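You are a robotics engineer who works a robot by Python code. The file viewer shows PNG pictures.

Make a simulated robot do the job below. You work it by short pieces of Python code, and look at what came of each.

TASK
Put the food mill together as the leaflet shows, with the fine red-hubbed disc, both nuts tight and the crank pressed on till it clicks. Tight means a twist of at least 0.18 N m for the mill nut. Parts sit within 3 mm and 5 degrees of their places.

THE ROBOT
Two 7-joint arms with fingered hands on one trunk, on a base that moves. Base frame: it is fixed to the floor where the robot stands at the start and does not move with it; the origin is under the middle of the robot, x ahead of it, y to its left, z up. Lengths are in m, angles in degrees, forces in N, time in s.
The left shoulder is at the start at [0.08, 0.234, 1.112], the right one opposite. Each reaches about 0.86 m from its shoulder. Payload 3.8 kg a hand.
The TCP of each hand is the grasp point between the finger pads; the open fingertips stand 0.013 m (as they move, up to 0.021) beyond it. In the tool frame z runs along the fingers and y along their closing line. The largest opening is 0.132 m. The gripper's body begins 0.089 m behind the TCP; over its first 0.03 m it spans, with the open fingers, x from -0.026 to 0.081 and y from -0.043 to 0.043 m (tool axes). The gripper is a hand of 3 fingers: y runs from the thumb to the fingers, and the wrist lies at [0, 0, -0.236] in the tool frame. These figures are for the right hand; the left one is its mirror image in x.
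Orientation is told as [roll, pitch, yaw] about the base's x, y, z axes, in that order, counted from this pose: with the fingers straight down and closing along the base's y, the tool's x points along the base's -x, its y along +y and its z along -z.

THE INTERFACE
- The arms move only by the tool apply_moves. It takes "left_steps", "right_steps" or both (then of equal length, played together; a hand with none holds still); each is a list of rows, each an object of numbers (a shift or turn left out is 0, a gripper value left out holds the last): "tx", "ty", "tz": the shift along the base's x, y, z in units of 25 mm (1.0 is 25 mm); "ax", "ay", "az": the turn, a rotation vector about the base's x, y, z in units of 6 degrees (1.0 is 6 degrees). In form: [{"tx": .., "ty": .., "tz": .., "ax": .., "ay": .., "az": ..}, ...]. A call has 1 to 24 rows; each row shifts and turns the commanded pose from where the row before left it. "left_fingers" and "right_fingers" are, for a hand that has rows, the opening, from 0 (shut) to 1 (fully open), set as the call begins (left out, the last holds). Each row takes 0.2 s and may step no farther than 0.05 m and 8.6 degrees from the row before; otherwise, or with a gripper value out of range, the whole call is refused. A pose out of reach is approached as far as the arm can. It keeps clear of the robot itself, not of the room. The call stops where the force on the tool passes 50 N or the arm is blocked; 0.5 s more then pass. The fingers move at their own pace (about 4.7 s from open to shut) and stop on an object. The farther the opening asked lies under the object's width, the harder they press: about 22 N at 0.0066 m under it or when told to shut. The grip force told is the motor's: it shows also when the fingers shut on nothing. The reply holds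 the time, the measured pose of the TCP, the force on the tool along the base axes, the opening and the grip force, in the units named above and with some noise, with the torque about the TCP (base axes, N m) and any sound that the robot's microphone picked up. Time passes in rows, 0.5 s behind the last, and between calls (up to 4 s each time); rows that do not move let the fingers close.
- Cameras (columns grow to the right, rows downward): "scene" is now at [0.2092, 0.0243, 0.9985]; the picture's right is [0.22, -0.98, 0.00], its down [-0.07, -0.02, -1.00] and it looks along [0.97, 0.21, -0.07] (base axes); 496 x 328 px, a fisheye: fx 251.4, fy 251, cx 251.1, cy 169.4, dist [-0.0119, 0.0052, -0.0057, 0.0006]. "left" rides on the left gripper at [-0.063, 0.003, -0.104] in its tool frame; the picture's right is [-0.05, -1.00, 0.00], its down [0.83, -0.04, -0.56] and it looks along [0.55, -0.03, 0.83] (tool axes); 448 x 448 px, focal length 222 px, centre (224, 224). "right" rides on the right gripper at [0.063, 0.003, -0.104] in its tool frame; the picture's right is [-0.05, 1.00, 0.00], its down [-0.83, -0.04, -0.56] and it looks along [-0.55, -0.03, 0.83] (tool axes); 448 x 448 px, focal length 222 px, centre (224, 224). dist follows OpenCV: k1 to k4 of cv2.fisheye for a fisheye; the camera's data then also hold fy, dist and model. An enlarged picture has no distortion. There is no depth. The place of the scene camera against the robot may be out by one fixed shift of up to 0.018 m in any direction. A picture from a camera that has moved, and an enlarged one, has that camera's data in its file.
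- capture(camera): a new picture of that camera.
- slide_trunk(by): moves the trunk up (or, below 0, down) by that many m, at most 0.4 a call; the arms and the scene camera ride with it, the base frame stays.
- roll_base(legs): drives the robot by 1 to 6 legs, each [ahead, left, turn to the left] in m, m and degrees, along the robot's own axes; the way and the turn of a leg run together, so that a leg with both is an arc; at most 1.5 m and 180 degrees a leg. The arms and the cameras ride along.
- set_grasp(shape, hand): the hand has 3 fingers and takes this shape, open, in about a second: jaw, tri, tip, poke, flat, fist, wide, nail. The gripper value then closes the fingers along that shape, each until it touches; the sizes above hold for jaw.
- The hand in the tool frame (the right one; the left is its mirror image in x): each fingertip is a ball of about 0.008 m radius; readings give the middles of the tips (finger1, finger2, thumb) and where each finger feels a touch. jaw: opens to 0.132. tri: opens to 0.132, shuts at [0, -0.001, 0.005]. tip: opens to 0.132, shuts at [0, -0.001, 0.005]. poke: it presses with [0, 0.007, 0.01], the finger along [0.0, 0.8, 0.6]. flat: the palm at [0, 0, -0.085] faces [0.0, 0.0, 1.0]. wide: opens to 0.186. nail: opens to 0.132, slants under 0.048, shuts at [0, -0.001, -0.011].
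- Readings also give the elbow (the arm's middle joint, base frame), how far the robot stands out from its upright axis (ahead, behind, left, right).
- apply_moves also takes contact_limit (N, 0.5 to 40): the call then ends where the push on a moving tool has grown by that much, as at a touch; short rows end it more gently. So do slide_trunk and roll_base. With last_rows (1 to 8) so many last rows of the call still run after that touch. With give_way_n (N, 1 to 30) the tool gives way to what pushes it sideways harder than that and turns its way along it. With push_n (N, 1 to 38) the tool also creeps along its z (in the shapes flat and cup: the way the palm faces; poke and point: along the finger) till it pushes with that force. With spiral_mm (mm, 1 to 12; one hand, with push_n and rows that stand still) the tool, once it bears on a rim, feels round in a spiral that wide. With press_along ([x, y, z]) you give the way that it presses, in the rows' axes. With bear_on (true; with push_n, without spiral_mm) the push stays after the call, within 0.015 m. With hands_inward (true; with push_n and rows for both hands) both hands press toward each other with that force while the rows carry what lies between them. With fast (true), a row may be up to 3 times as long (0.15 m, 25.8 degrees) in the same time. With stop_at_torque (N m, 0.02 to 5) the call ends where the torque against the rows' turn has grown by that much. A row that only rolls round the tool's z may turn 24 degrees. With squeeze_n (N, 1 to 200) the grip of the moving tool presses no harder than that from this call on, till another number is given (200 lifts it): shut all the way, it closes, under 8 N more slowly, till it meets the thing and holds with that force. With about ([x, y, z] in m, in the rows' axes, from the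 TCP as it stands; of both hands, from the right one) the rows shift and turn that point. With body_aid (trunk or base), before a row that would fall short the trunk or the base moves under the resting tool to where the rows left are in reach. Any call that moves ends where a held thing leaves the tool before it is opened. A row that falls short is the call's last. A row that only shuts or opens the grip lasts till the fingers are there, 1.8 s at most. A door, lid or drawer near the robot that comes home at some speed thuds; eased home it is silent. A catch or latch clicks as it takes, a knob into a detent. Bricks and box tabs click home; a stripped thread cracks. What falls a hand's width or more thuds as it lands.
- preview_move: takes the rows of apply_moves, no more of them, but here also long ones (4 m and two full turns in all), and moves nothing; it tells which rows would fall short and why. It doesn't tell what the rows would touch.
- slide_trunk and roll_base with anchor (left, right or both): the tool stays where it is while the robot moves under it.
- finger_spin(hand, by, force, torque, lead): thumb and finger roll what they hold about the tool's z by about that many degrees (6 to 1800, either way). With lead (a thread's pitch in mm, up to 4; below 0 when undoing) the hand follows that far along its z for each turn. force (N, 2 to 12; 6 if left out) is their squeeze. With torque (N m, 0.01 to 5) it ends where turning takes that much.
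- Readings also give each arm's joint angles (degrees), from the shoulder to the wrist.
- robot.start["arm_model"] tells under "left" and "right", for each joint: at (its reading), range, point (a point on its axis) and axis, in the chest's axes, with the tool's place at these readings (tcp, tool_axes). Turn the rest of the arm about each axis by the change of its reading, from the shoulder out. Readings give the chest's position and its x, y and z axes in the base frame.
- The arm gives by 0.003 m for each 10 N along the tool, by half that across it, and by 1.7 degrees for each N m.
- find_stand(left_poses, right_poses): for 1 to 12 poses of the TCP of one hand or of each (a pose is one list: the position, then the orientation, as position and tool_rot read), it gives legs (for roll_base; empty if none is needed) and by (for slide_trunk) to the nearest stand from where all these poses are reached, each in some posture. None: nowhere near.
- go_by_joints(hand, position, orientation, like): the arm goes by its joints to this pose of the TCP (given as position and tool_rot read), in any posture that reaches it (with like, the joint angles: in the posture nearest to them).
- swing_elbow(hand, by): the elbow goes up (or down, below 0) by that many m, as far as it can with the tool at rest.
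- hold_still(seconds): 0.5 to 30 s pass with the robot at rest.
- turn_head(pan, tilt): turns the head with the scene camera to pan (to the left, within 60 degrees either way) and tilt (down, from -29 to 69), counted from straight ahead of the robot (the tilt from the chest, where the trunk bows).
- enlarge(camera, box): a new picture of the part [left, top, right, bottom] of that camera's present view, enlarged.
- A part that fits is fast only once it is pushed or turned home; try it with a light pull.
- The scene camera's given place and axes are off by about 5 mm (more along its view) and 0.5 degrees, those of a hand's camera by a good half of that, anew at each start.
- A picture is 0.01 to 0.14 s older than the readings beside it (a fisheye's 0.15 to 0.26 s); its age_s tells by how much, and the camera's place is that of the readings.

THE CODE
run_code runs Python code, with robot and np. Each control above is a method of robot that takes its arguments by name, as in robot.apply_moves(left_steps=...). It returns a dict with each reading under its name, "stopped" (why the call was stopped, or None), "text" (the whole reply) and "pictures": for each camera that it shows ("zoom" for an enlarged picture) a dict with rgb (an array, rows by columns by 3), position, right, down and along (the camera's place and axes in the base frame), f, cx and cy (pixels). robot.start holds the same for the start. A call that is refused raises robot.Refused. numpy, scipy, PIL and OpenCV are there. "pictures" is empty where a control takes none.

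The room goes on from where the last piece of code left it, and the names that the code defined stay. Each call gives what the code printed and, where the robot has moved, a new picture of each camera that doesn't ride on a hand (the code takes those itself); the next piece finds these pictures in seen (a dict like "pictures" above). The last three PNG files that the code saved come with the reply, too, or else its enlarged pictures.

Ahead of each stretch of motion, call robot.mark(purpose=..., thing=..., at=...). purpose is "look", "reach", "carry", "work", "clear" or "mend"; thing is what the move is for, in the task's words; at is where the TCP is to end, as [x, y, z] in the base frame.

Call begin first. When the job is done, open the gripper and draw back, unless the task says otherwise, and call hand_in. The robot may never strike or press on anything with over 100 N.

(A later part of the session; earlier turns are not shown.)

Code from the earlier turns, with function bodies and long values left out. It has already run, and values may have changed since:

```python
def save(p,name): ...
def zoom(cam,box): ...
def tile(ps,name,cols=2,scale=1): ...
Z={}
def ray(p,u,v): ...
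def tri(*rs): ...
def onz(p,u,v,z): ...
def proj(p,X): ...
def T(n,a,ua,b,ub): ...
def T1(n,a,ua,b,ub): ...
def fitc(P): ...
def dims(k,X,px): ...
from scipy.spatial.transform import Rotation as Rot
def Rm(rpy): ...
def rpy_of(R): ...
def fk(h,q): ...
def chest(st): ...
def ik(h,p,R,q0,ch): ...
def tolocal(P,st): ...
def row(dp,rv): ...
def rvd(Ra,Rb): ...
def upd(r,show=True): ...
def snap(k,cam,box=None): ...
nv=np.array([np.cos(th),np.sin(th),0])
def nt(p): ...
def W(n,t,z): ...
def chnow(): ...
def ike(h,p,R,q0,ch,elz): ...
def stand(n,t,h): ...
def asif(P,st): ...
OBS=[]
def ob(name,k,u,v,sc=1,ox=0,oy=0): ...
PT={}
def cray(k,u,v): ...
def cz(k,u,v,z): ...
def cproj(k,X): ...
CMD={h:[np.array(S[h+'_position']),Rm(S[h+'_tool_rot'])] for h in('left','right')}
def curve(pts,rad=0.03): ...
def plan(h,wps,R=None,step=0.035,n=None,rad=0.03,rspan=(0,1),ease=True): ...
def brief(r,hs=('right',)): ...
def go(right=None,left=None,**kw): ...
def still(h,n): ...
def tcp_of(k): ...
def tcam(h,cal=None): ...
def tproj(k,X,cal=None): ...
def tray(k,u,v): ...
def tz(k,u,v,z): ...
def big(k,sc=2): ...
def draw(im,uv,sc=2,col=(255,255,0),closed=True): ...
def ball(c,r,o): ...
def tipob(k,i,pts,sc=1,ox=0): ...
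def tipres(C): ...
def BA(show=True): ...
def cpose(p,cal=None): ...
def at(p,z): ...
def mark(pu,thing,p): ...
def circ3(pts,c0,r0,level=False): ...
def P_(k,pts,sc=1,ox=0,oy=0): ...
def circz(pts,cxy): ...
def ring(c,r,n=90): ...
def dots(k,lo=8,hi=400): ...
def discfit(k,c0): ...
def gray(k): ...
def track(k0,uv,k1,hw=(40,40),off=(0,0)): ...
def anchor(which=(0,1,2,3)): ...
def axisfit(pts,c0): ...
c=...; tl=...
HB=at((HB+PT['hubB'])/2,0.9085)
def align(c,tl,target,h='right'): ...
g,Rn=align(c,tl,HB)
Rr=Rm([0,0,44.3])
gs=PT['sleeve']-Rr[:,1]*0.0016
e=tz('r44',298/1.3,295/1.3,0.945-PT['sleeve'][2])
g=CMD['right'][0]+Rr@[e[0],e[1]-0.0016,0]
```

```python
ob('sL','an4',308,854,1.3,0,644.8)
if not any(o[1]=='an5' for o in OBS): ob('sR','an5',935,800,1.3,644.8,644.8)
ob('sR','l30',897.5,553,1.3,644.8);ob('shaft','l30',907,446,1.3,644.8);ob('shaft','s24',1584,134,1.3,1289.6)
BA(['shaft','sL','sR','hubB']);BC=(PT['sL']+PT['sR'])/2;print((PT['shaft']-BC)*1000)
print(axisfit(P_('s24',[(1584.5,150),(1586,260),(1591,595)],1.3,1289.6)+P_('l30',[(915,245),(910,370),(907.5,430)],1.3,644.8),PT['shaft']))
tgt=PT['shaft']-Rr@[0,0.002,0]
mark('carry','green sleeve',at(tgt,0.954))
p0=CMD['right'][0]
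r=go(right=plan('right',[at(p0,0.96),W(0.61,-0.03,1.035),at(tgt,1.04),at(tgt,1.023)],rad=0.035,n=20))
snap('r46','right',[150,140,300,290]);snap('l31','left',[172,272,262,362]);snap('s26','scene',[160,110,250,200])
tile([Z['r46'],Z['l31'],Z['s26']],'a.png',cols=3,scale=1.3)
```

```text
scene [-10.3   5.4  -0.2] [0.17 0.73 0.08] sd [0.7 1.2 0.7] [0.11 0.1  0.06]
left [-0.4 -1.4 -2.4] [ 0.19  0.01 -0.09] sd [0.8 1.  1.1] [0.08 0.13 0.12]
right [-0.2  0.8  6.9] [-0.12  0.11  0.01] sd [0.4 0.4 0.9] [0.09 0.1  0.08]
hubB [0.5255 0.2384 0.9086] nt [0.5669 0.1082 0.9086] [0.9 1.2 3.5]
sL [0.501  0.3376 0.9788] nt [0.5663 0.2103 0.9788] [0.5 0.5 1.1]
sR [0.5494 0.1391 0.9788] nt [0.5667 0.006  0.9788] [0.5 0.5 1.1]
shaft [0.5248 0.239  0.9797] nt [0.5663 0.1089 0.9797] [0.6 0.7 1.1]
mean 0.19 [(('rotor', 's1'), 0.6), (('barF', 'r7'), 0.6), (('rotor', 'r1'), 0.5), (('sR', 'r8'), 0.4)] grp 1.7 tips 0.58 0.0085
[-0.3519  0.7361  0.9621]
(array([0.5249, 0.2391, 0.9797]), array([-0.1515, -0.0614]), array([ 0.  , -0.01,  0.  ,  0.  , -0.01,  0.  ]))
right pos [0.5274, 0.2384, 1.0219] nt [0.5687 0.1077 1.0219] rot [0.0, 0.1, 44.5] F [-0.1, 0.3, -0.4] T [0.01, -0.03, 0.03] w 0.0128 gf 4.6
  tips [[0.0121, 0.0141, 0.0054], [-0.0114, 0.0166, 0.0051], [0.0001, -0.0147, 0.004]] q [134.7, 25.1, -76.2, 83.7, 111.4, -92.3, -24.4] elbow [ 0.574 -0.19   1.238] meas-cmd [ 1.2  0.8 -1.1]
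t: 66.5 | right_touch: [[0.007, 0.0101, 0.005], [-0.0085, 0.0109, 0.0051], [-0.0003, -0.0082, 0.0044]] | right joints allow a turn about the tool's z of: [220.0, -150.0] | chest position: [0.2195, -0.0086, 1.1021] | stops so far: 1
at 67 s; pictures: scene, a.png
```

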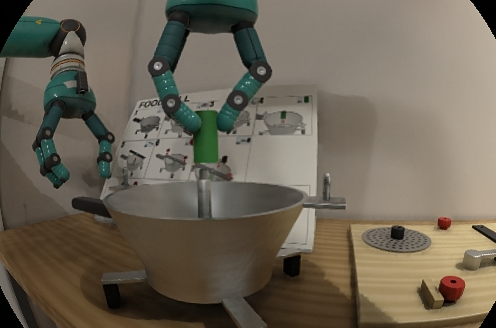

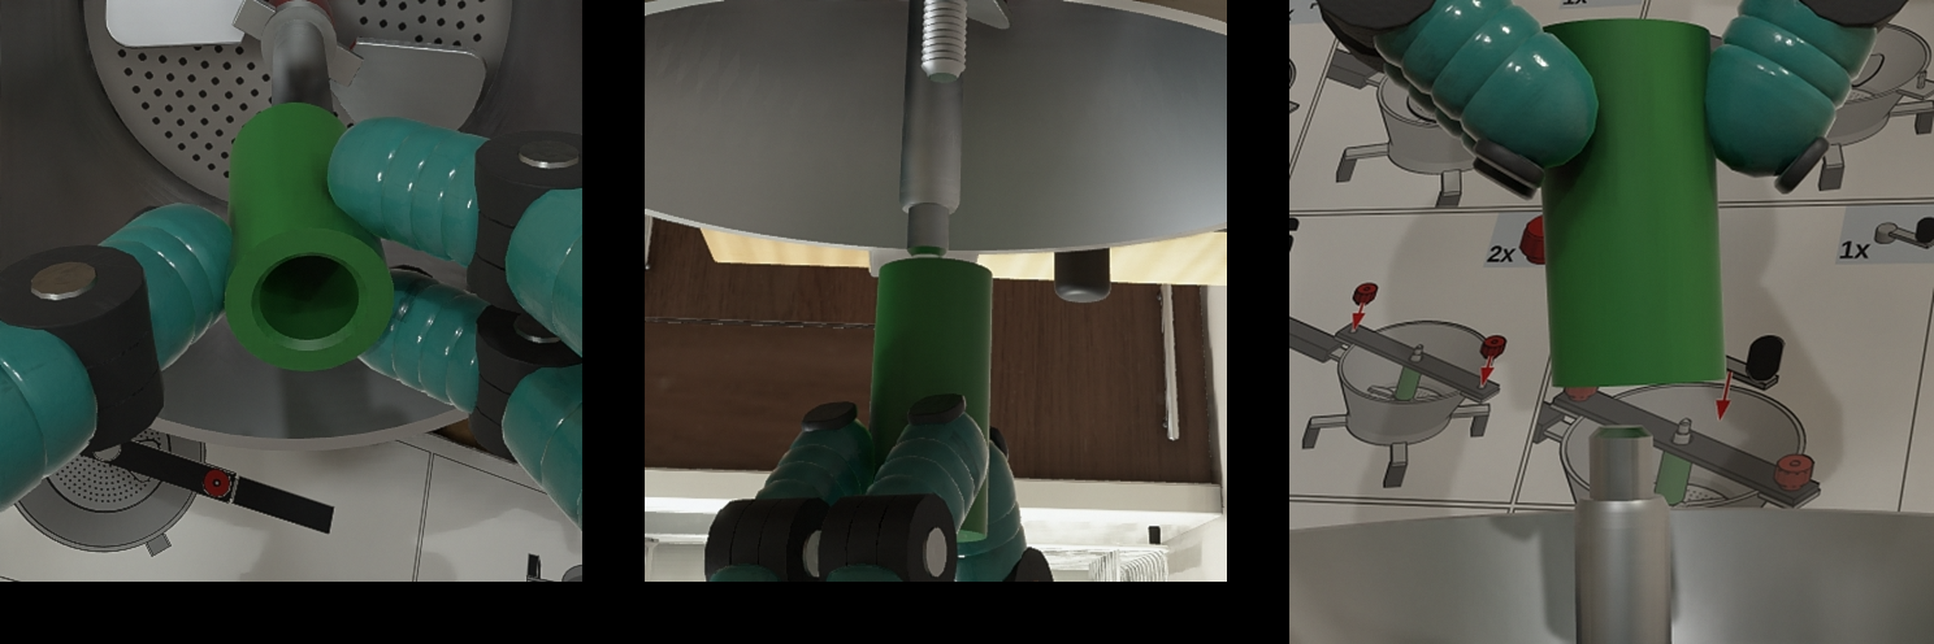

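```python
ob('shaft','l31',927.5,255,1.3,644.8);ob('shaft','s26',1620,427,1.3,1289.6);ob('sL','l31',943,77,1.3,644.8);BA(False)
sh=tri(cray(*P_('l31',[(927.5,255)],1.3,644.8)[0]),cray(*P_('s26',[(1620,427)],1.3,1289.6)[0]))[0]
c,tl,e=axisfit(P_('s26',[(1639,383),(1631.5,215)],1.3,1289.6)+P_('l31',[(936,268),(930.5,392)],1.3,644.8),at(sh,0.985));print(c,tl,(c-sh)*1000)
print('right cam top',tz('r46',309/1.3,299/1.3,-0.0043),'bottom edge',tz('r46',296/1.3,103/1.3,0.038))
```

```text
[0.5271 0.2377 0.985 ] [-1.0205  1.4928] [ 2.1309 -1.4113  5.495 ]
right cam top [-0.0007  0.0024 -0.0043] bottom edge [0.0106 0.0017 0.038 ]
at 67 s; pictures: none, as the robot has not moved
```

```python
g,Rn=align(c,[-0.7,1.3],sh)
r=go(right=plan('right',[at(g,1.018)],Rn,n=2))
snap('l32','left',[172,272,262,362]);snap('s27','scene',[160,110,250,200])
r=go(right=plan('right',[at(g,0.949)],n=16),contact_limit=2.5)
snap('r47','right',[150,140,300,290]);snap('s28','scene',[160,130,250,220])
tile([Z['l32'],Z['s27'],Z['r47'],Z['s28']],'a.png',cols=2,scale=1.2)
```

```text
right pos [0.5237, 0.2389, 1.0186] nt [0.5652 0.1091 1.0186] rot [1.4, -0.1, 44.5] F [0.5, 0.5, 0.4] T [-0.01, 0.0, -0.01] w 0.0128 gf 5.0
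  tips [[0.0121, 0.0141, 0.0054], [-0.0114, 0.0166, 0.0051], [0.0001, -0.0147, 0.004]] q [133.7, 25.7, -75.9, 85.0, 110.9, -90.8, -23.9] elbow [ 0.579 -0.193  1.23 ] meas-cmd [-0.9  0.7  0.6]
t: 67.2 | right_touch: [[0.0071, 0.0105, 0.0056], [-0.0084, 0.011, 0.0054], [-0.0017, -0.0076, 0.0043]] | right joints allow a turn about the tool's z of: [220.0, -150.0] | chest position: [0.2195, -0.0085, 1.1021] | stops so far: 1
right pos [0.5244, 0.2393, 0.9541] nt [0.566  0.1093 0.9541] rot [1.3, -0.1, 44.5] F [-0.8, 0.3, 1.7] T [-0.01, -0.02, 0.01] w 0.011 gf 5.0
  tips [[0.0115, 0.0134, 0.0064], [-0.0122, 0.0152, 0.0049], [0.0006, -0.016, 0.0046]] q [128.8, 24.8, -79.8, 89.0, 106.1, -85.1, -21.7] elbow [ 0.587 -0.195  1.202] meas-cmd [0. 0. 0.]
t: 71.1 | right_touch: [[0.0066, 0.009, 0.0065], [-0.0082, 0.0101, 0.0057], [-0.0008, -0.0094, 0.0052]] | right joints allow a turn about the tool's z of: [220.0, -150.0] | chest position: [0.2195, -0.0073, 1.1016] | stops so far: 1 | stopped in row 16 (right hand): the force on the tool changed by as much as was asked; the commanded pose now lies on the row's line, as far along as the tool got
at 71 s; pictures: scene, a.png
```

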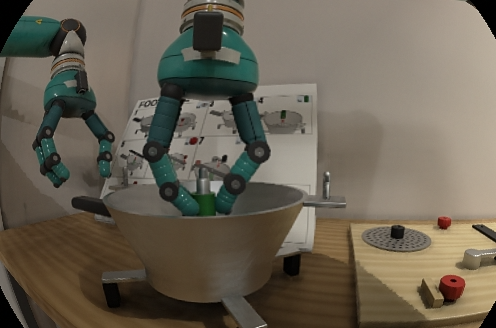

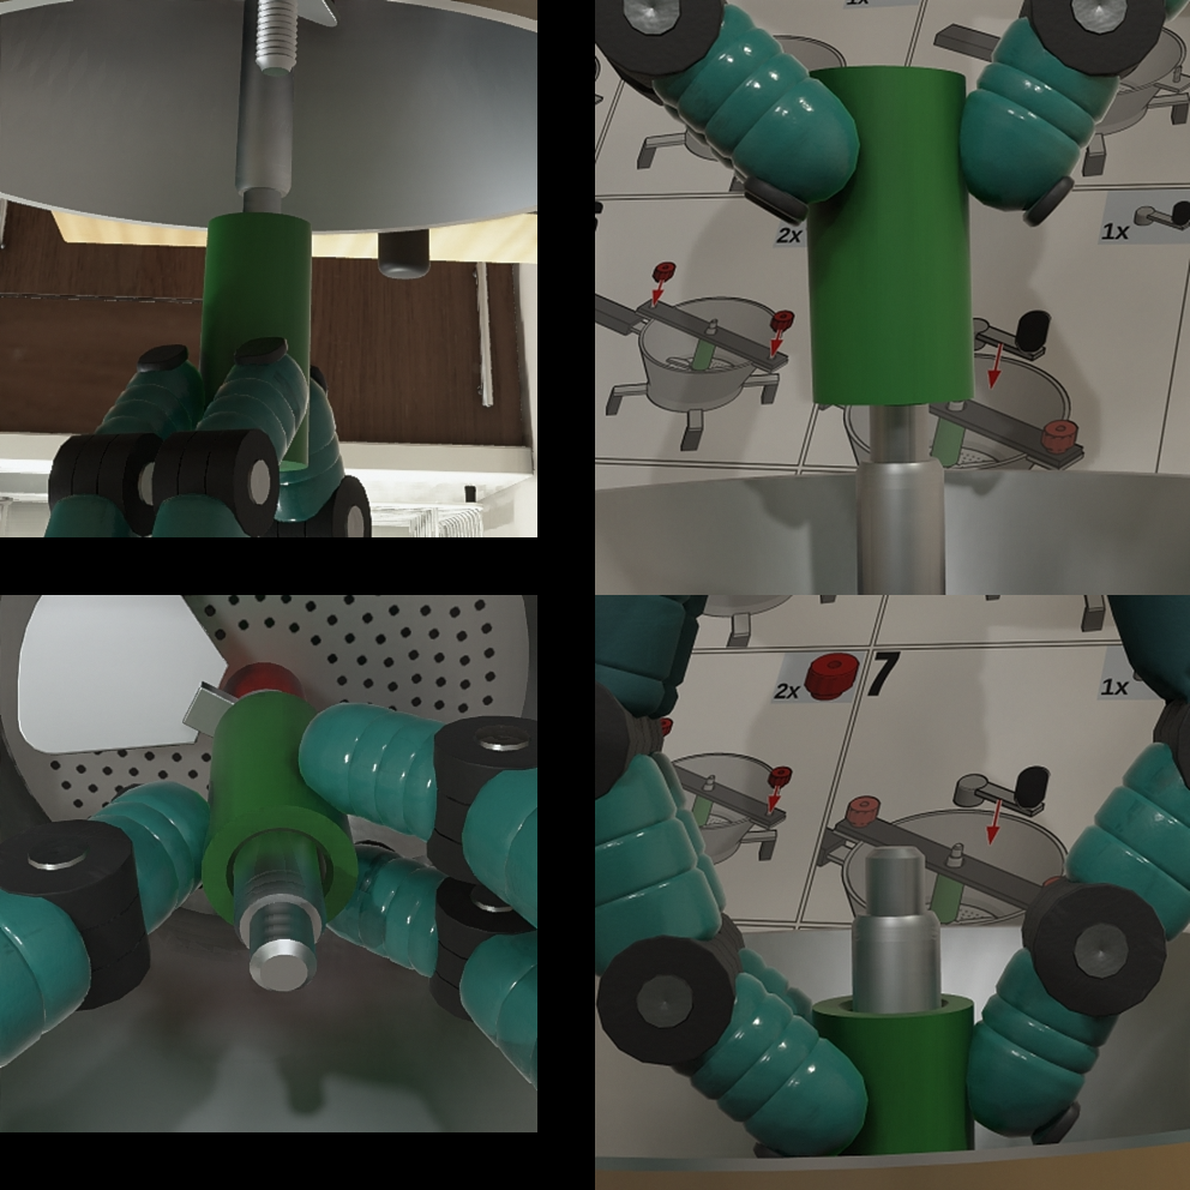

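```python
CMD['right']=[at(g,0.9541),Rn]
mark('clear','green sleeve',at(g,1.02))
r=go(right=still('right',1),right_fingers=0.25)
r=go(right=plan('right',[at(g,1.02)],n=4))
gb=PT['barM'].copy();by=np.degrees(np.arctan2(*(PT['barF']-PT['barN'])[[1,0]]));print(by)
mark('reach','bar',at(gb,0.875))
r=upd(robot.set_grasp(shape='nail',hand='right'),False);brief(r)
Rr=Rm([0,0,by])
r=go(right=plan('right',[W(0.61,-0.05,1.02),at(gb,0.98),at(gb,0.91)],Rr,step=0.042,rad=0.04),right_fingers=0.29)
snap('r48','right');snap('r49','right',[150,110,300,260]);snap('l33','left',[215,285,280,350])
tile([Z['r48'],Z['r49'],Z['l33']],'a.png',cols=3,scale=1.4)
```

```text
right pos [0.5245, 0.2394, 0.9538] nt [0.5661 0.1094 0.9538] rot [1.3, -0.1, 44.5] F [0.3, 0.1, 0.3] T [-0.02, -0.02, -0.03] w 0.0314 gf 0.0
  tips [[0.0119, 0.0239, 0.0063], [-0.0121, 0.0252, 0.005], [0.0, -0.0262, 0.0051]] q [128.8, 24.8, -79.8, 89.0, 106.0, -85.1, -21.7] elbow [ 0.587 -0.195  1.202] meas-cmd [-0.1  1.2 -0.3]
t: 72.2 | left_mean force: [-0.09, -0.06, 0.0] | right_mean force: [0.11, 0.26, 0.66] | right joints allow a turn about the tool's z of: [220.0, -150.0] | chest position: [0.2196, -0.0072, 1.1016] | stops so far: 1
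right pos [0.5247, 0.2392, 1.02] nt [0.5662 0.1091 1.02  ] rot [1.3, -0.1, 44.5] F [-0.6, 0.4, -0.1] T [0.01, 0.01, -0.03] w 0.0314 gf 0.0
  tips [[0.0119, 0.0239, 0.0063], [-0.0122, 0.0246, 0.0044], [0.0, -0.0262, 0.0051]] q [133.5, 25.6, -74.9, 84.8, 110.5, -91.9, -23.7] elbow [ 0.578 -0.196  1.23 ] meas-cmd [0.1 1.  0. ]
t: 73.4 | right joints allow a turn about the tool's z of: [220.0, -150.0] | chest position: [0.2195, -0.0072, 1.1016] | stops so far: 1
13.692607220645456
right pos [0.5247, 0.2393, 1.0196] nt [0.5663 0.1092 1.0196] rot [1.3, -0.1, 44.5] F [-0.3, -0.7, 0.4] T [0.03, -0.01, -0.02] w 0.1242 gf 0.0
  tips [[0.0122, 0.0711, 0.0063], [-0.0114, 0.0717, 0.006], [-0.0007, -0.0733, 0.004]] q [133.5, 25.6, -74.9, 84.8, 110.5, -91.8, -23.7] elbow [ 0.578 -0.196  1.23 ] meas-cmd [ 0.1  1.1 -0.4]
t: 74.3 | chest position: [0.2196, -0.0072, 1.1016] | stops so far: 1
right pos [0.7247, -0.1131, 0.9095] nt [ 0.6778 -0.2803  0.9095] rot [0.1, 0.2, 13.6] F [-0.3, 0.3, 0.3] T [-0.03, -0.03, 0.0] w 0.0381 gf 0.0
  tips [[0.0122, 0.027, -0.0114], [-0.0114, 0.0265, -0.0108], [0.0005, -0.0277, -0.0117]] q [109.3, 85.7, -82.1, 113.3, 100.8, -82.5, -30.8] elbow [ 0.499 -0.521  1.179] meas-cmd [-0.7  0.1 -0.5]
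t: 77.8 | right joints allow a turn about the tool's z of: [200.0, -140.0] | chest position: [0.2194, -0.008, 1.102] | stops so far: 1
at 78 s; pictures: scene, a.png
```

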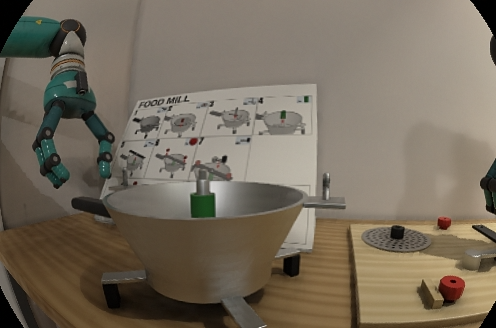

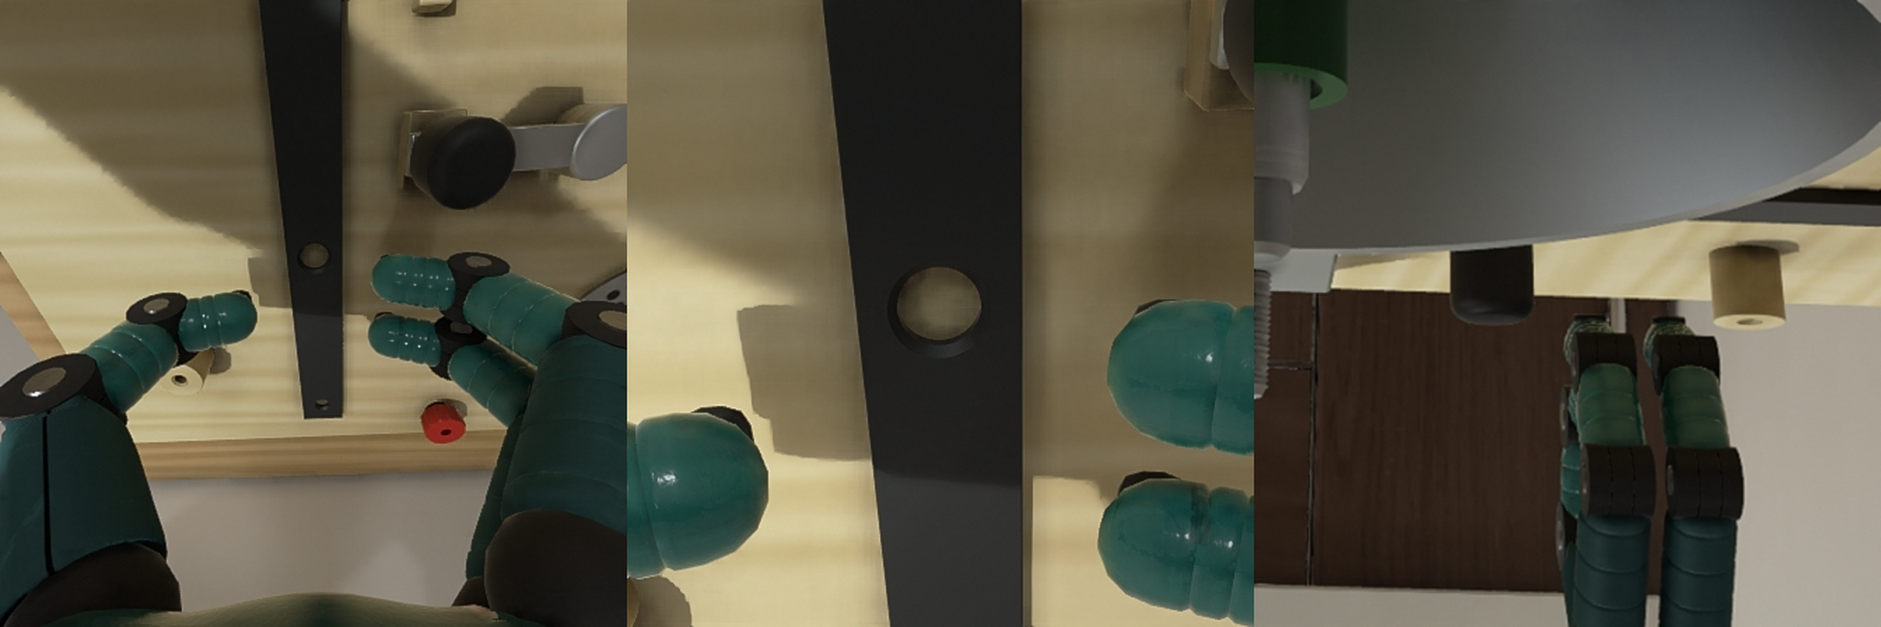

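```python
ob('barM','r49',937,311,1.4,627.2);ob('barF','r48',321.5,404.5,1.4);ob('nutB','r48',446,432,1.4);BA(['barM','barF','barN','nutB'])
zb=0.91-PT['barM'][2]
print('hole',tz('r49',(937-627.2)/1.4,311/1.4,zb),'edges',[tz('r49',(u-627.2)/1.4,v/1.4,zb) for u,v in [(823,0),(889,625),(1021,0),(1022,625)]])
print('hole dia',np.linalg.norm(tz('r49',(897-627.2)/1.4,303/1.4,zb+.002)-tz('r49',(981-627.2)/1.4,303/1.4,zb+.002)))
print('block',tz('r49',(1195-627.2)/1.4,109/1.4,0.91-0.881),tz('r49',(1186-627.2)/1.4,98/1.4,0.91-0.871))
```

```text
scene [-10.4   5.6   0.1] [0.16 0.72 0.09] sd [0.7 1.2 0.7] [0.11 0.1  0.06]
left [-0.5 -1.8 -2.3] [ 0.17  0.02 -0.11] sd [0.8 0.9 1.1] [0.08 0.13 0.12]
right [-0.3  0.8  7. ] [-0.12  0.15  0.01] sd [0.4 0.4 0.9] [0.09 0.1  0.08]
barF [ 0.8246 -0.0887  0.8739] nt [ 0.7806 -0.2801  0.8739] [0.7 0.6 1. ]
barM [ 0.7259 -0.1128  0.8739] nt [ 0.679  -0.2803  0.8739] [0.6 0.5 1. ]
barN [ 0.6265 -0.137   0.8739] nt [ 0.5767 -0.2804  0.8739] [0.6 0.5 1. ]
nutB [ 0.8205 -0.0103  0.8871] nt [ 0.7951 -0.203   0.8871] [0.7 0.6 1. ]
mean 0.19 [(('rotor', 's1'), 0.6), (('rotor', 'r1'), 0.5), (('barM', 'r7'), 0.5), (('barF', 'r7'), 0.5)] grp 1.7 tips 0.58 0.0085
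hole [-0.0007 -0.0003  0.0361] edges [array([ 0.0435, -0.0128,  0.0361]), array([-0.0662, -0.0131,  0.0361]), array([0.0422, 0.0129, 0.0361]), array([-0.0676,  0.0129,  0.0361])]
hole dia 0.013244711972064756
block [0.0291 0.0351 0.029 ] [0.0283 0.0362 0.039 ]
at 78 s; pictures: none, as the robot has not moved
```

```python
g=CMD['right'][0]+Rr@[-0.0008,0.0003,0]
r=go(right=plan('right',[at(g,0.874)],n=3))
r=go(right=plan('right',[at(g,0.865)],n=5,ease=False),contact_limit=2)
snap('r50','right',[150,140,300,290])
r=go(right=still('right',8),right_fingers=0.0,squeeze_n=5,push_n=3)
snap('r51','right',[150,140,300,290])
tile([Z['r50'],Z['r51']],'a.png',cols=2,scale=1.5)
```

```text
right pos [0.7257, -0.1114, 0.874] nt [ 0.6792 -0.2789  0.874 ] rot [0.1, 0.1, 13.6] F [-0.3, 0.1, 0.2] T [0.0, -0.01, -0.02] w 0.0381 gf 0.1
  tips [[0.0122, 0.027, -0.0114], [-0.0114, 0.0265, -0.0108], [0.0005, -0.0277, -0.0117]] q [105.3, 84.3, -83.3, 113.4, 97.2, -78.5, -30.1] elbow [ 0.506 -0.52   1.17 ] meas-cmd [-0.4  1.3  0. ]
t: 78.8 | right joints allow a turn about the tool's z of: [200.0, -140.0] | chest position: [0.2195, -0.008, 1.1019] | stops so far: 1
right pos [0.7251, -0.1132, 0.8683] nt [ 0.6782 -0.2805  0.8683] rot [0.1, 0.1, 13.6] F [0.0, 0.7, 0.1] T [0.03, 0.02, 0.0] w 0.0381 gf 0.1
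  tips [[0.0122, 0.027, -0.0114], [-0.0114, 0.0265, -0.0108], [0.0005, -0.0277, -0.0117]] q [104.6, 84.1, -83.4, 113.4, 96.5, -77.8, -30.0] elbow [ 0.508 -0.519  1.161] meas-cmd [0. 0. 0.]
t: 80.4 | right joints allow a turn about the tool's z of: [200.0, -140.0] | chest position: [0.2194, -0.008, 1.1019] | stops so far: 1 | stopped in row 5 (right hand): the force on the tool changed by as much as was asked; the commanded pose now lies on the row's line, as far along as the tool got
right pos [0.7252, -0.1131, 0.8682] nt [ 0.6783 -0.2805  0.8682] rot [0.1, 0.1, 13.6] F [-0.4, -0.2, 2.5] T [0.02, 0.02, -0.03] w 0.0202 gf 4.6
  tips [[0.0118, 0.016, -0.0105], [-0.0116, 0.017, -0.0108], [0.0, -0.021, -0.0121]] q [104.6, 84.0, -83.4, 113.4, 96.5, -77.8, -30.0] elbow [ 0.508 -0.519  1.161] meas-cmd [ 0.1  0.1 -0.1]
t: 83.5 | left_mean force: [-0.01, 0.01, -0.1] | right_mean force: [0.03, -0.43, 3.42] | right_touch: [[0.0112, 0.0113, -0.0081], [-0.0113, 0.0111, -0.0077], [0.0001, -0.0149, -0.0078]] | right joints allow a turn about the tool's z of: [200.0, -140.0] | chest position: [0.2192, -0.008, 1.102] | stops so far: 1
at 84 s; pictures: scene, a.png
```

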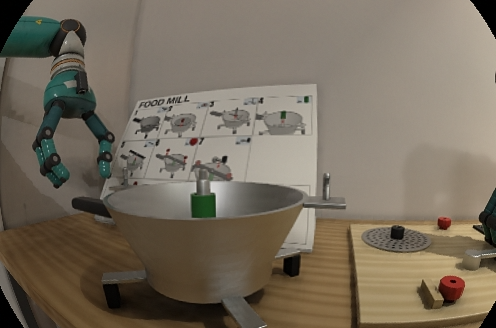

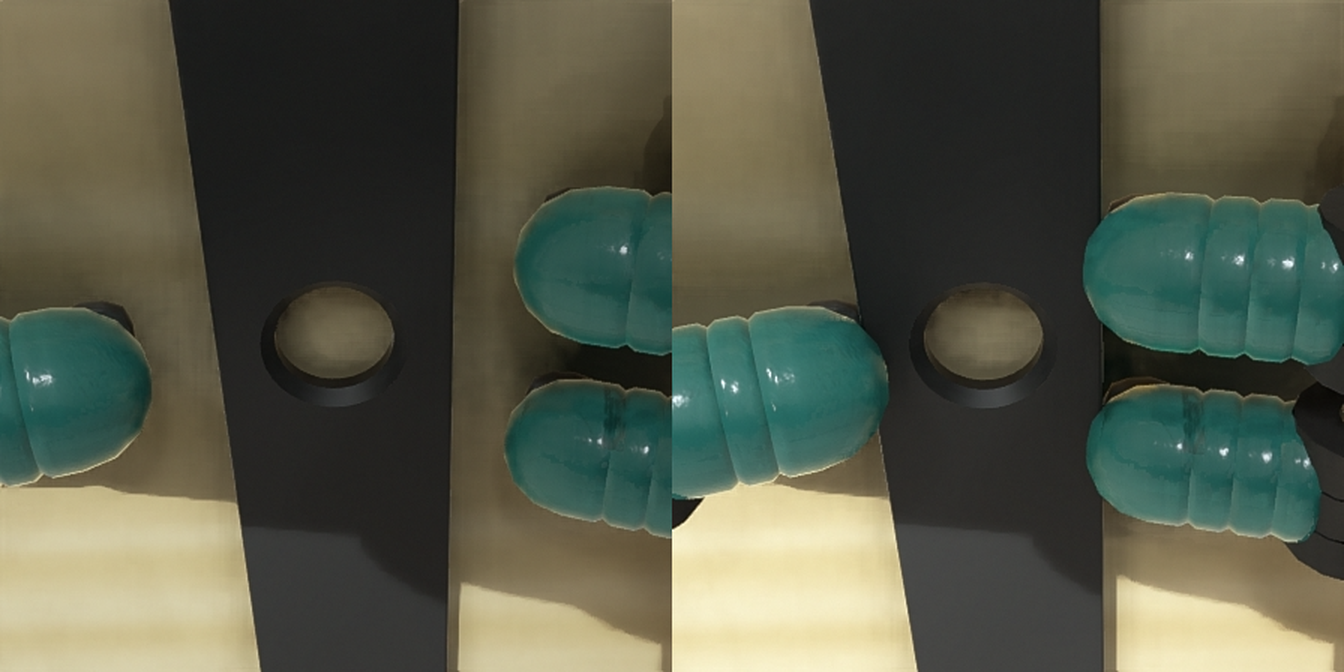

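```python
CMD['right'][0]=at(g,0.8678)
mark('carry','bar',at(BC,0.957))
r=go(right=plan('right',[at(g,0.884)],n=3))
snap('r52','right',[150,140,300,290]);snap('r53','right');snap('l34','left',[215,280,295,360])
tile([Z['r52'],Z['r53'],Z['l34']],'a.png',cols=3,scale=1.4)
```

```text
right pos [0.7258, -0.1136, 0.883] nt [ 0.6787 -0.2811  0.883 ] rot [0.1, 0.1, 13.6] F [-0.2, -0.9, 0.9] T [0.0, -0.01, -0.02] w 0.019 gf 5.0
  tips [[0.0118, 0.016, -0.0105], [-0.0113, 0.0155, -0.0112], [0.0, -0.021, -0.0121]] q [105.8, 84.7, -82.3, 113.5, 98.0, -79.7, -30.3] elbow [ 0.506 -0.52   1.167] meas-cmd [-0.3 -0.9 -1. ]
t: 84.5 | right_touch: [[0.0109, 0.0109, -0.0037], [-0.0119, 0.0105, -0.0047], [0.0012, -0.0146, -0.0041]] | right joints allow a turn about the tool's z of: [200.0, -140.0] | chest position: [0.2194, -0.008, 1.1019] | stops so far: 1
at 85 s; pictures: scene, a.png
```

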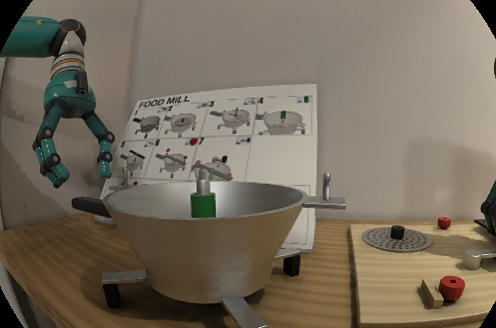

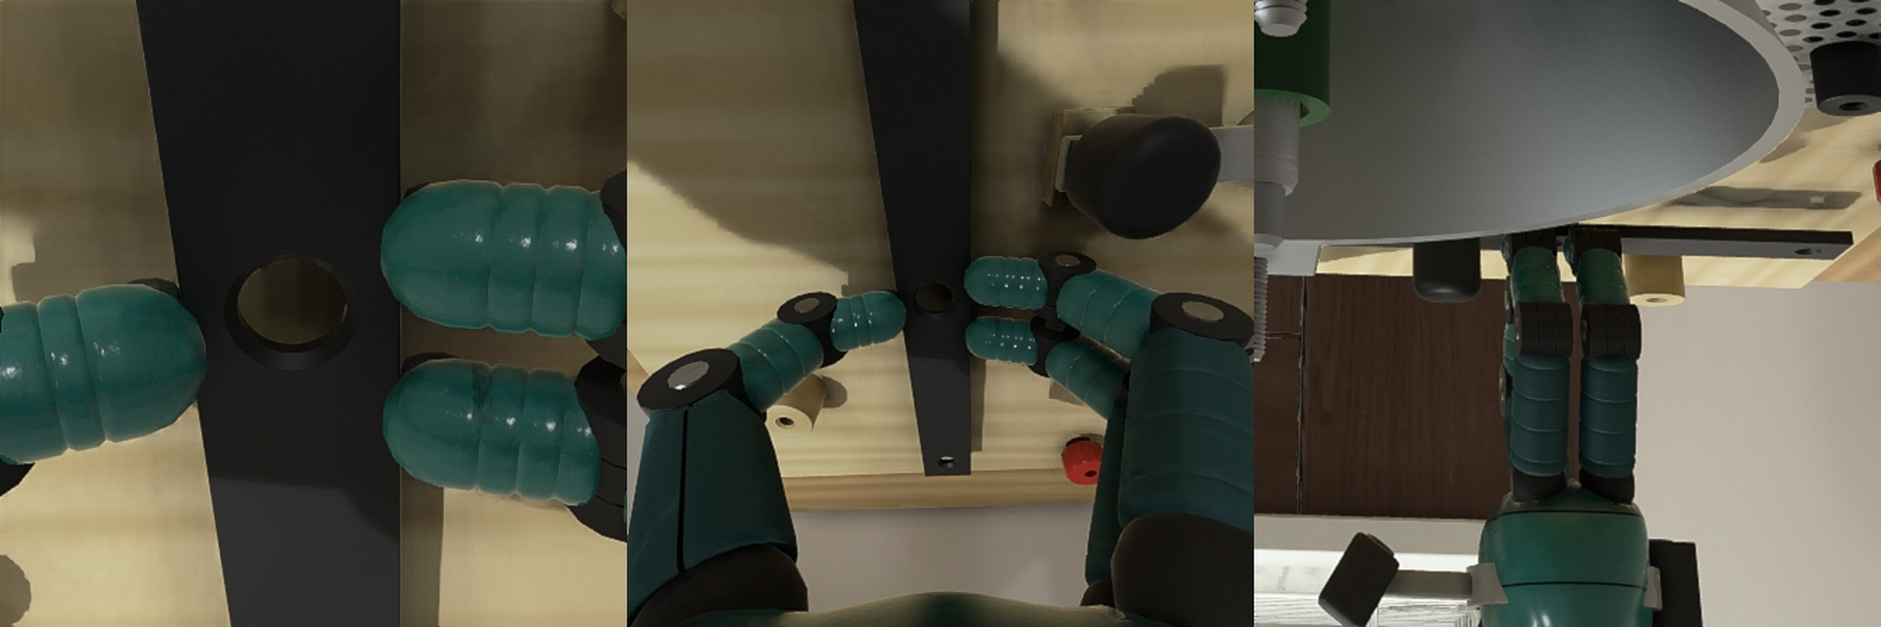

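```python
hb=tz('r52',290/1.4,310/1.4,-0.006);print(hb)
BC=(PT['sL']+PT['sR'])/2;sy=np.degrees(np.arctan2(*(PT['sL']-PT['sR'])[[1,0]]));print(sy)
Rb=Rm([0,0,sy]);tgt=BC-Rb@[hb[0],hb[1],0]
p0=CMD['right'][0]
r=go(right=plan('right',[at(p0,0.965),W(0.63,-0.17,1.003),at(tgt,1.003),at(tgt,0.985)],Rb,rad=0.035,n=24,rspan=(0.17,0.93)))
snap('r54','right');snap('r55','right',[185,180,260,255]);snap('r56','right',[190,290,265,365]);snap('l35','left',[182,262,257,337]);snap('s29','scene',[100,150,160,210]);snap('s30','scene',[290,140,365,215])
tile([Z[k] for k in['r54','r55','r56','l35','s29','s30']],'a.png',cols=3,scale=1.25)
```

```text
[ 0.0023 -0.0025 -0.006 ]
103.70332221155279
right pos [0.522, 0.2397, 0.9837] nt [0.5637 0.1102 0.9837] rot [-0.1, 0.1, 103.7] F [-0.5, 0.7, 0.1] T [-0.02, 0.01, -0.01] w 0.0189 gf 5.3
  tips [[0.0118, 0.016, -0.0105], [-0.0113, 0.0155, -0.0112], [0.0, -0.021, -0.0121]] q [127.7, 23.1, -72.9, 86.5, 104.0, -93.1, -80.2] elbow [ 0.586 -0.187  1.197] meas-cmd [-0.3 -0.4 -1.3]
t: 89.8 | right_touch: [[0.0113, 0.0115, -0.0034], [-0.0117, 0.0104, -0.004], [0.0011, -0.0143, -0.0039]] | right joints allow a turn about the tool's z of: [280.0, -90.0] | chest position: [0.2195, -0.008, 1.1019] | stops so far: 1
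at 90 s; pictures: scene, a.png
```

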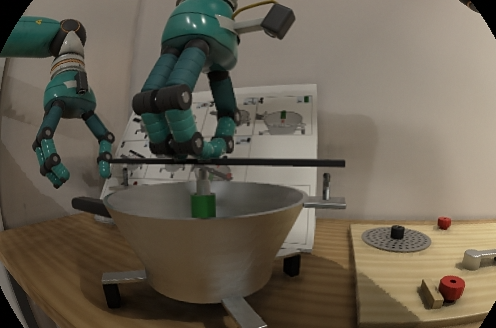

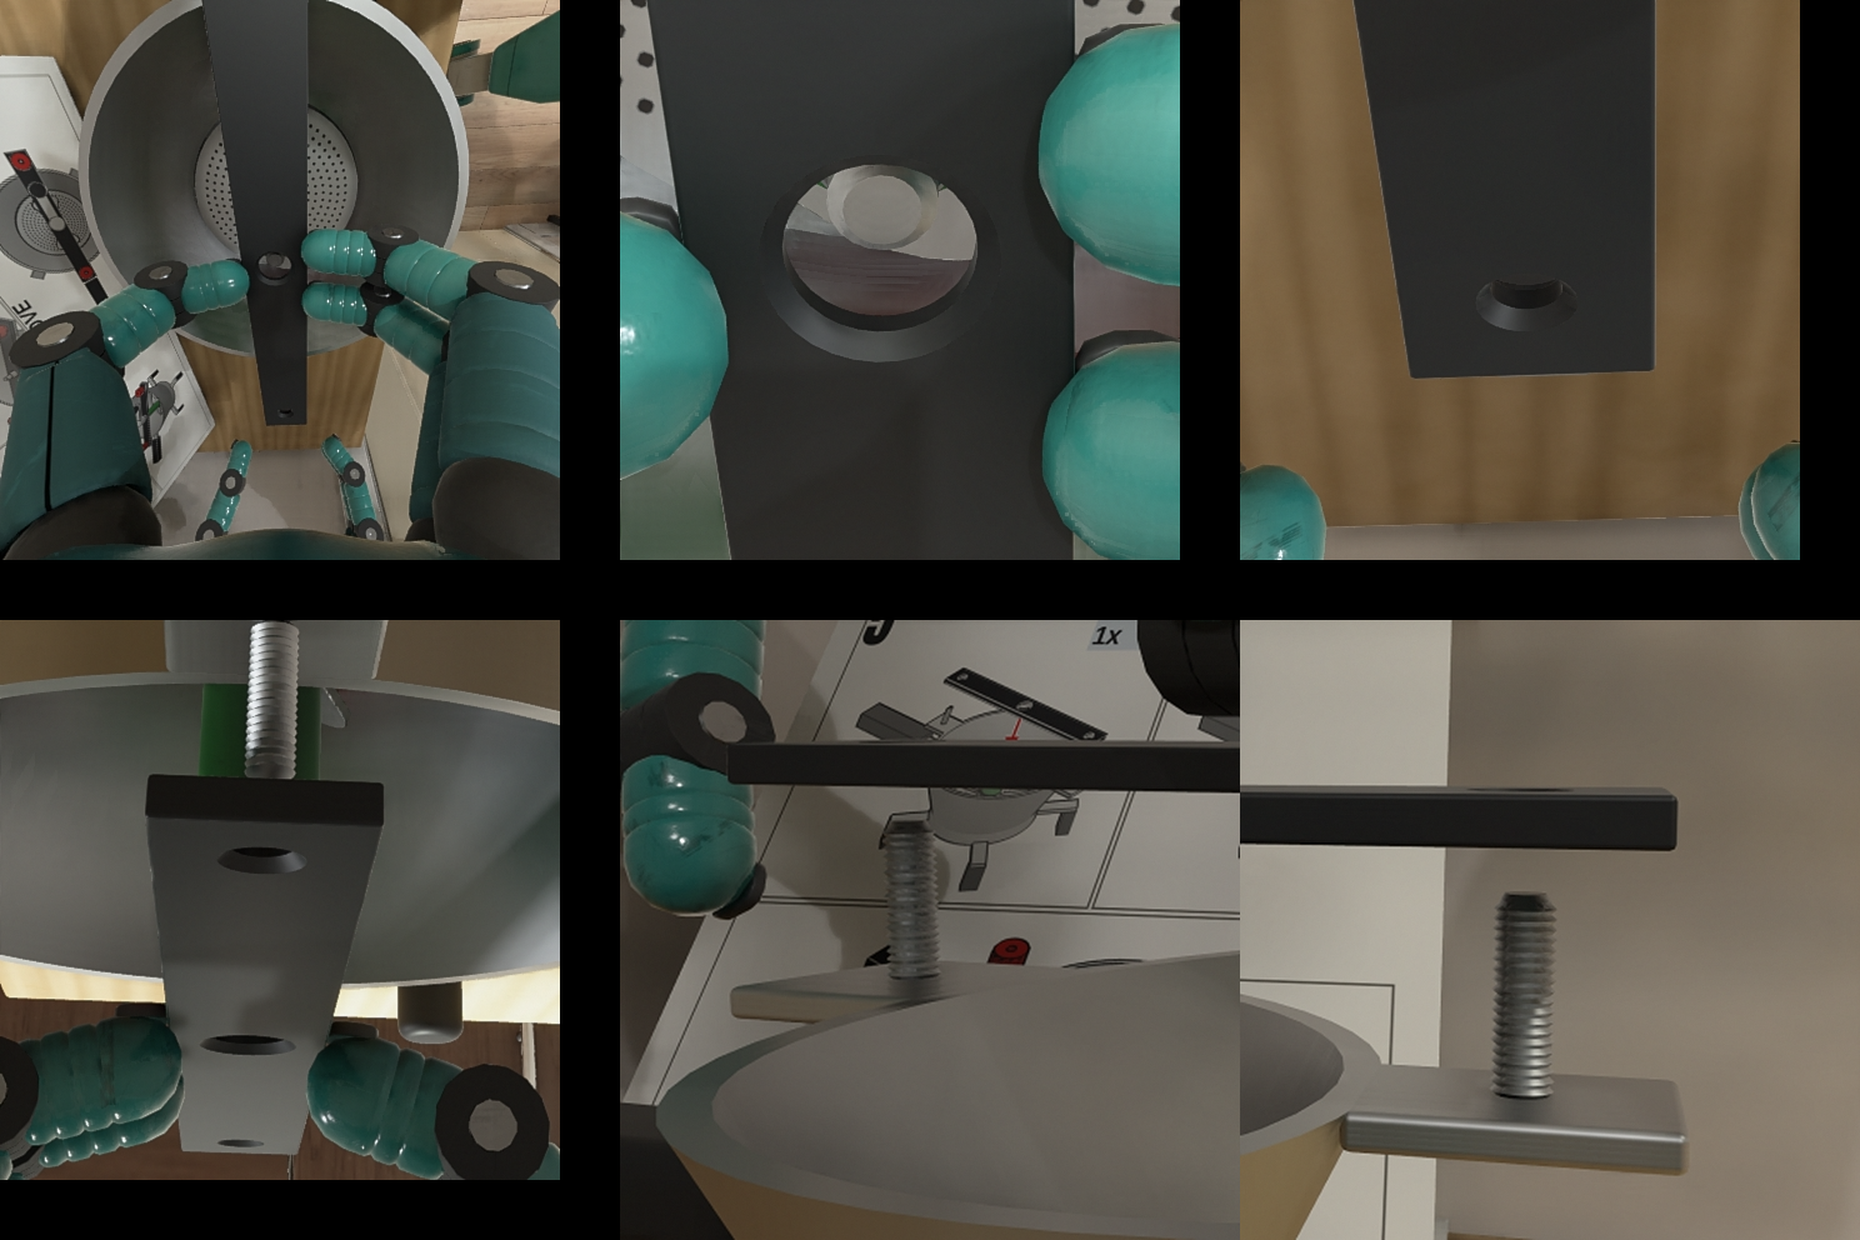

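```python
ob('sL','s29',909,822,1.25,620,620);ob('sR','s30',1525,893,1.25,1240,620);ob('bL','s29',915,977,1.25,620,620);ob('bR','s30',1522,1096,1.25,1240,620);ob('bL','l35',219.8,9.6)
BA(False)
def TR(*ps): return tri(*[cray(*p[0]) for p in ps])
hl=TR(P_('l35',[(262,860)],1.25,0,620),P_('s29',[(903,741)],1.25,620,620))
hr=TR(P_('l35',[(240,1143)],1.25,0,620),P_('s30',[(1521,790)],1.25,1240,620))
print('L',nt(hl[0]-PT['sL'])*1000,hl[1],'R',nt(hr[0]-PT['sR'])*1000,hr[1],np.linalg.norm(hl[0]-hr[0]),np.linalg.norm(PT['sL']-PT['sR']))
zt=(hl[0][2]+hr[0][2])/2
m=cz('r55',(880-620)/1.25,256/1.25,zt);s_=cz('r55',(882-620)/1.25,205/1.25,0.9797);l_=cz('r56',(1526-1240)/1.25,305/1.25,hl[0][2])
print('mid-shaft',nt(m-s_)*1000,'mid-BC',nt(m-BC)*1000,'left hole - sL',nt(l_-PT['sL'])*1000)
print('stud check',cproj('l35',PT['sL']-[0,0,0.002])*1.25+[0,620])
```

```text
L [-0.3246  0.56    9.5012] [0.7, 0.7] R [-0.0903  0.7142  9.452 ] [0.8, 0.8] 0.2041282874557495 0.20428190504773053
mid-shaft [-0.0317 -0.8203  8.2478] mid-BC [-1.3722 -0.5487  9.4655] left hole - sL [-1.252  -0.6512  9.5012]
stud check [269.8952 771.1741]
at 90 s; pictures: none, as the robot has not moved
```

```python
g=CMD['right'][0]+nv*0.0004
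r=go(right=plan('right',[at(g,0.982),at(g,0.956)],n=12,ease=False,rad=0.002),contact_limit=2)
snap('r57','right',[150,140,300,290]);snap('l36','left',[177,245,262,330]);snap('s31','scene',[100,150,160,210]);snap('s32','scene',[290,140,365,215])
tile([Z[k] for k in['r57','l36','s31','s32']],'a.png',cols=2,scale=1.2)
```

```text
right pos [0.5234, 0.2402, 0.9594] nt [0.5652 0.1104 0.9594] rot [-0.1, 0.0, 103.7] F [0.6, -0.2, 1.3] T [-0.03, -0.02, -0.02] w 0.0191 gf 5.1
  tips [[0.0118, 0.016, -0.0105], [-0.0113, 0.0155, -0.0112], [0.0, -0.021, -0.0121]] q [125.4, 22.7, -74.0, 87.7, 101.7, -91.4, -79.6] elbow [ 0.591 -0.186  1.18 ] meas-cmd [0. 0. 0.]
t: 92.6 | right_touch: [[0.0114, 0.0116, -0.0038], [-0.0126, 0.0109, -0.0037], [0.001, -0.0145, -0.0044]] | right joints allow a turn about the tool's z of: [280.0, -90.0] | chest position: [0.2194, -0.008, 1.1019] | stops so far: 1 | stopped in row 12 (right hand): the force on the tool changed by as much as was asked; the commanded pose now lies on the row's line, as far along as the tool got
at 93 s; pictures: scene, a.png
```

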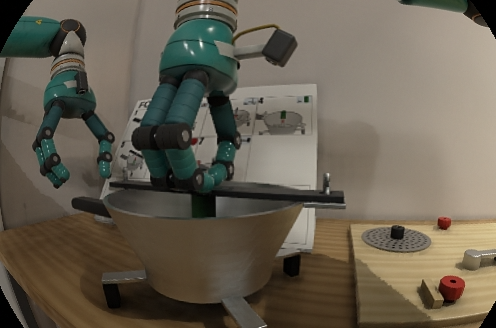

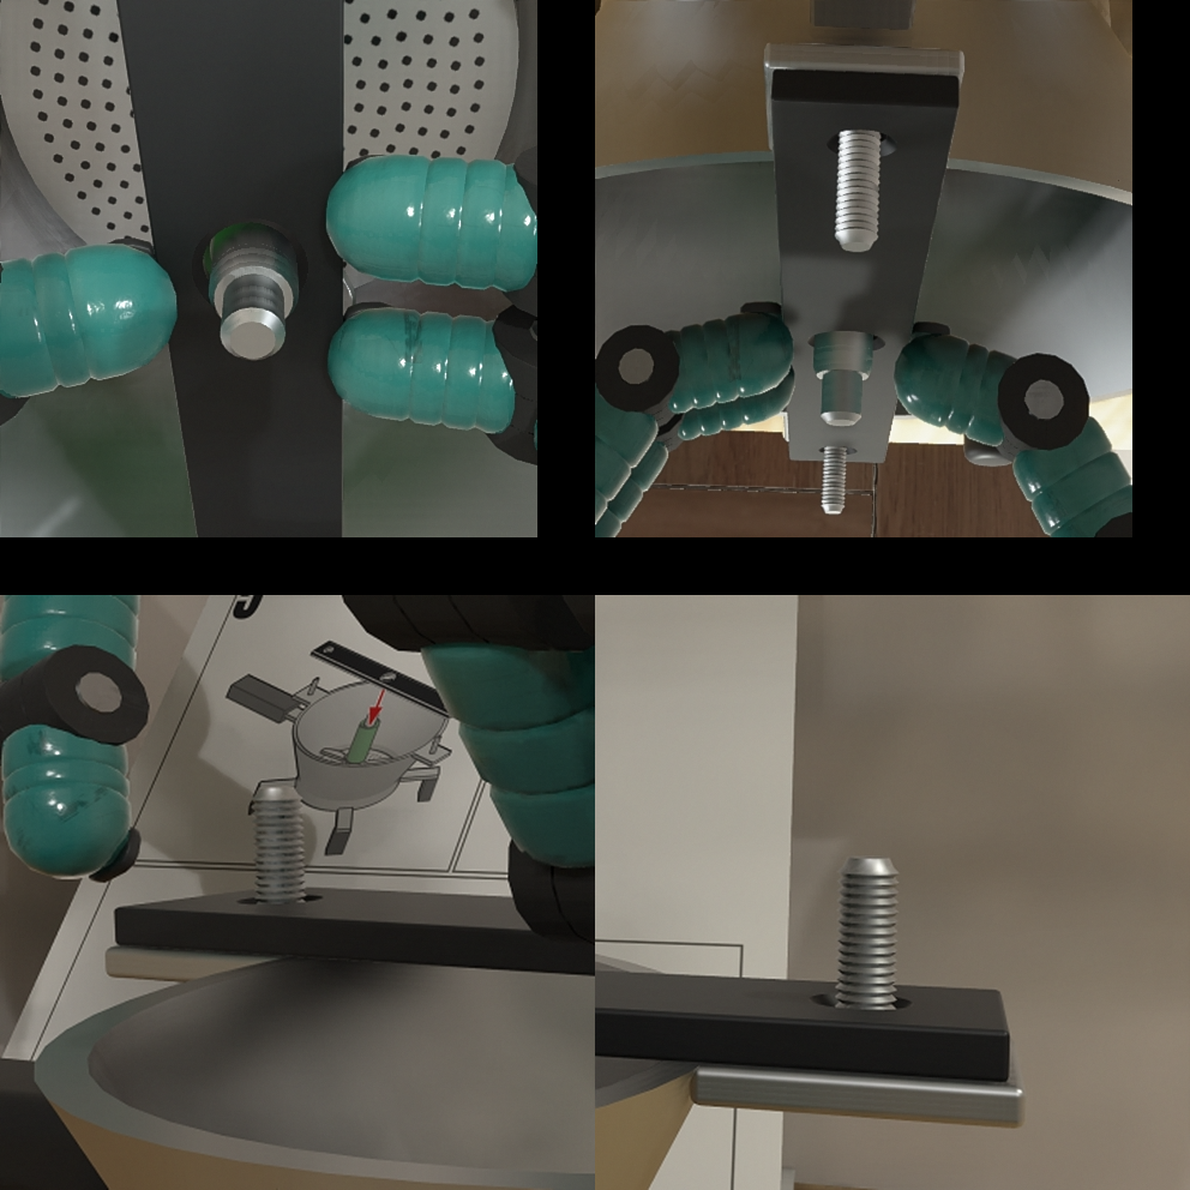

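```python
snap('s33','scene',[62,180,117,235]);snap('l37','left',[165,125,285,245]);snap('s34','scene',[415,262,472,319])
im=big('s33',1.5)
for dn in(-.012,.012):
    draw(im,cproj('s33',[W(.5662+dn,.24,.925),W(.5662+dn,.32,.925),W(.5662+dn,.32,.937),W(.5662+dn,.24,.937)]),1.5)
im2=big('l37',1.5);draw(im2,cproj('l37',[W(.5542,.24,.937),W(.5542,.32,.937),W(.5782,.32,.937),W(.5782,.24,.937)]),1.5)
tile([im,im2,big('s34',1.5)],'a.png',cols=3,scale=0.85)
for k,pts,ox in [('r7',[(757,68),(794,64),(803,205),(768,208)],0),('r10',[(1738,195),(1763,197),(1751,316),(1726,314)],896)]:
    print([nt(cz(*p,0.879)-PT['nutA']) for p in P_(k,pts,2,ox)])
print(nt(PT['nutA']))
```

```text
[array([-0.016 ,  0.0138, -0.0081]), array([-0.0163,  0.0239, -0.0081]), array([ 0.0236,  0.0228, -0.0081]), array([ 0.0237,  0.0127, -0.0081])]
[array([-0.0165,  0.0135, -0.0081]), array([-0.0166,  0.0222, -0.0081]), array([ 0.024 ,  0.0228, -0.0081]), array([ 0.024 ,  0.0137, -0.0081])]
[ 0.5721 -0.1174  0.8871]
at 93 s; pictures: a.png
```

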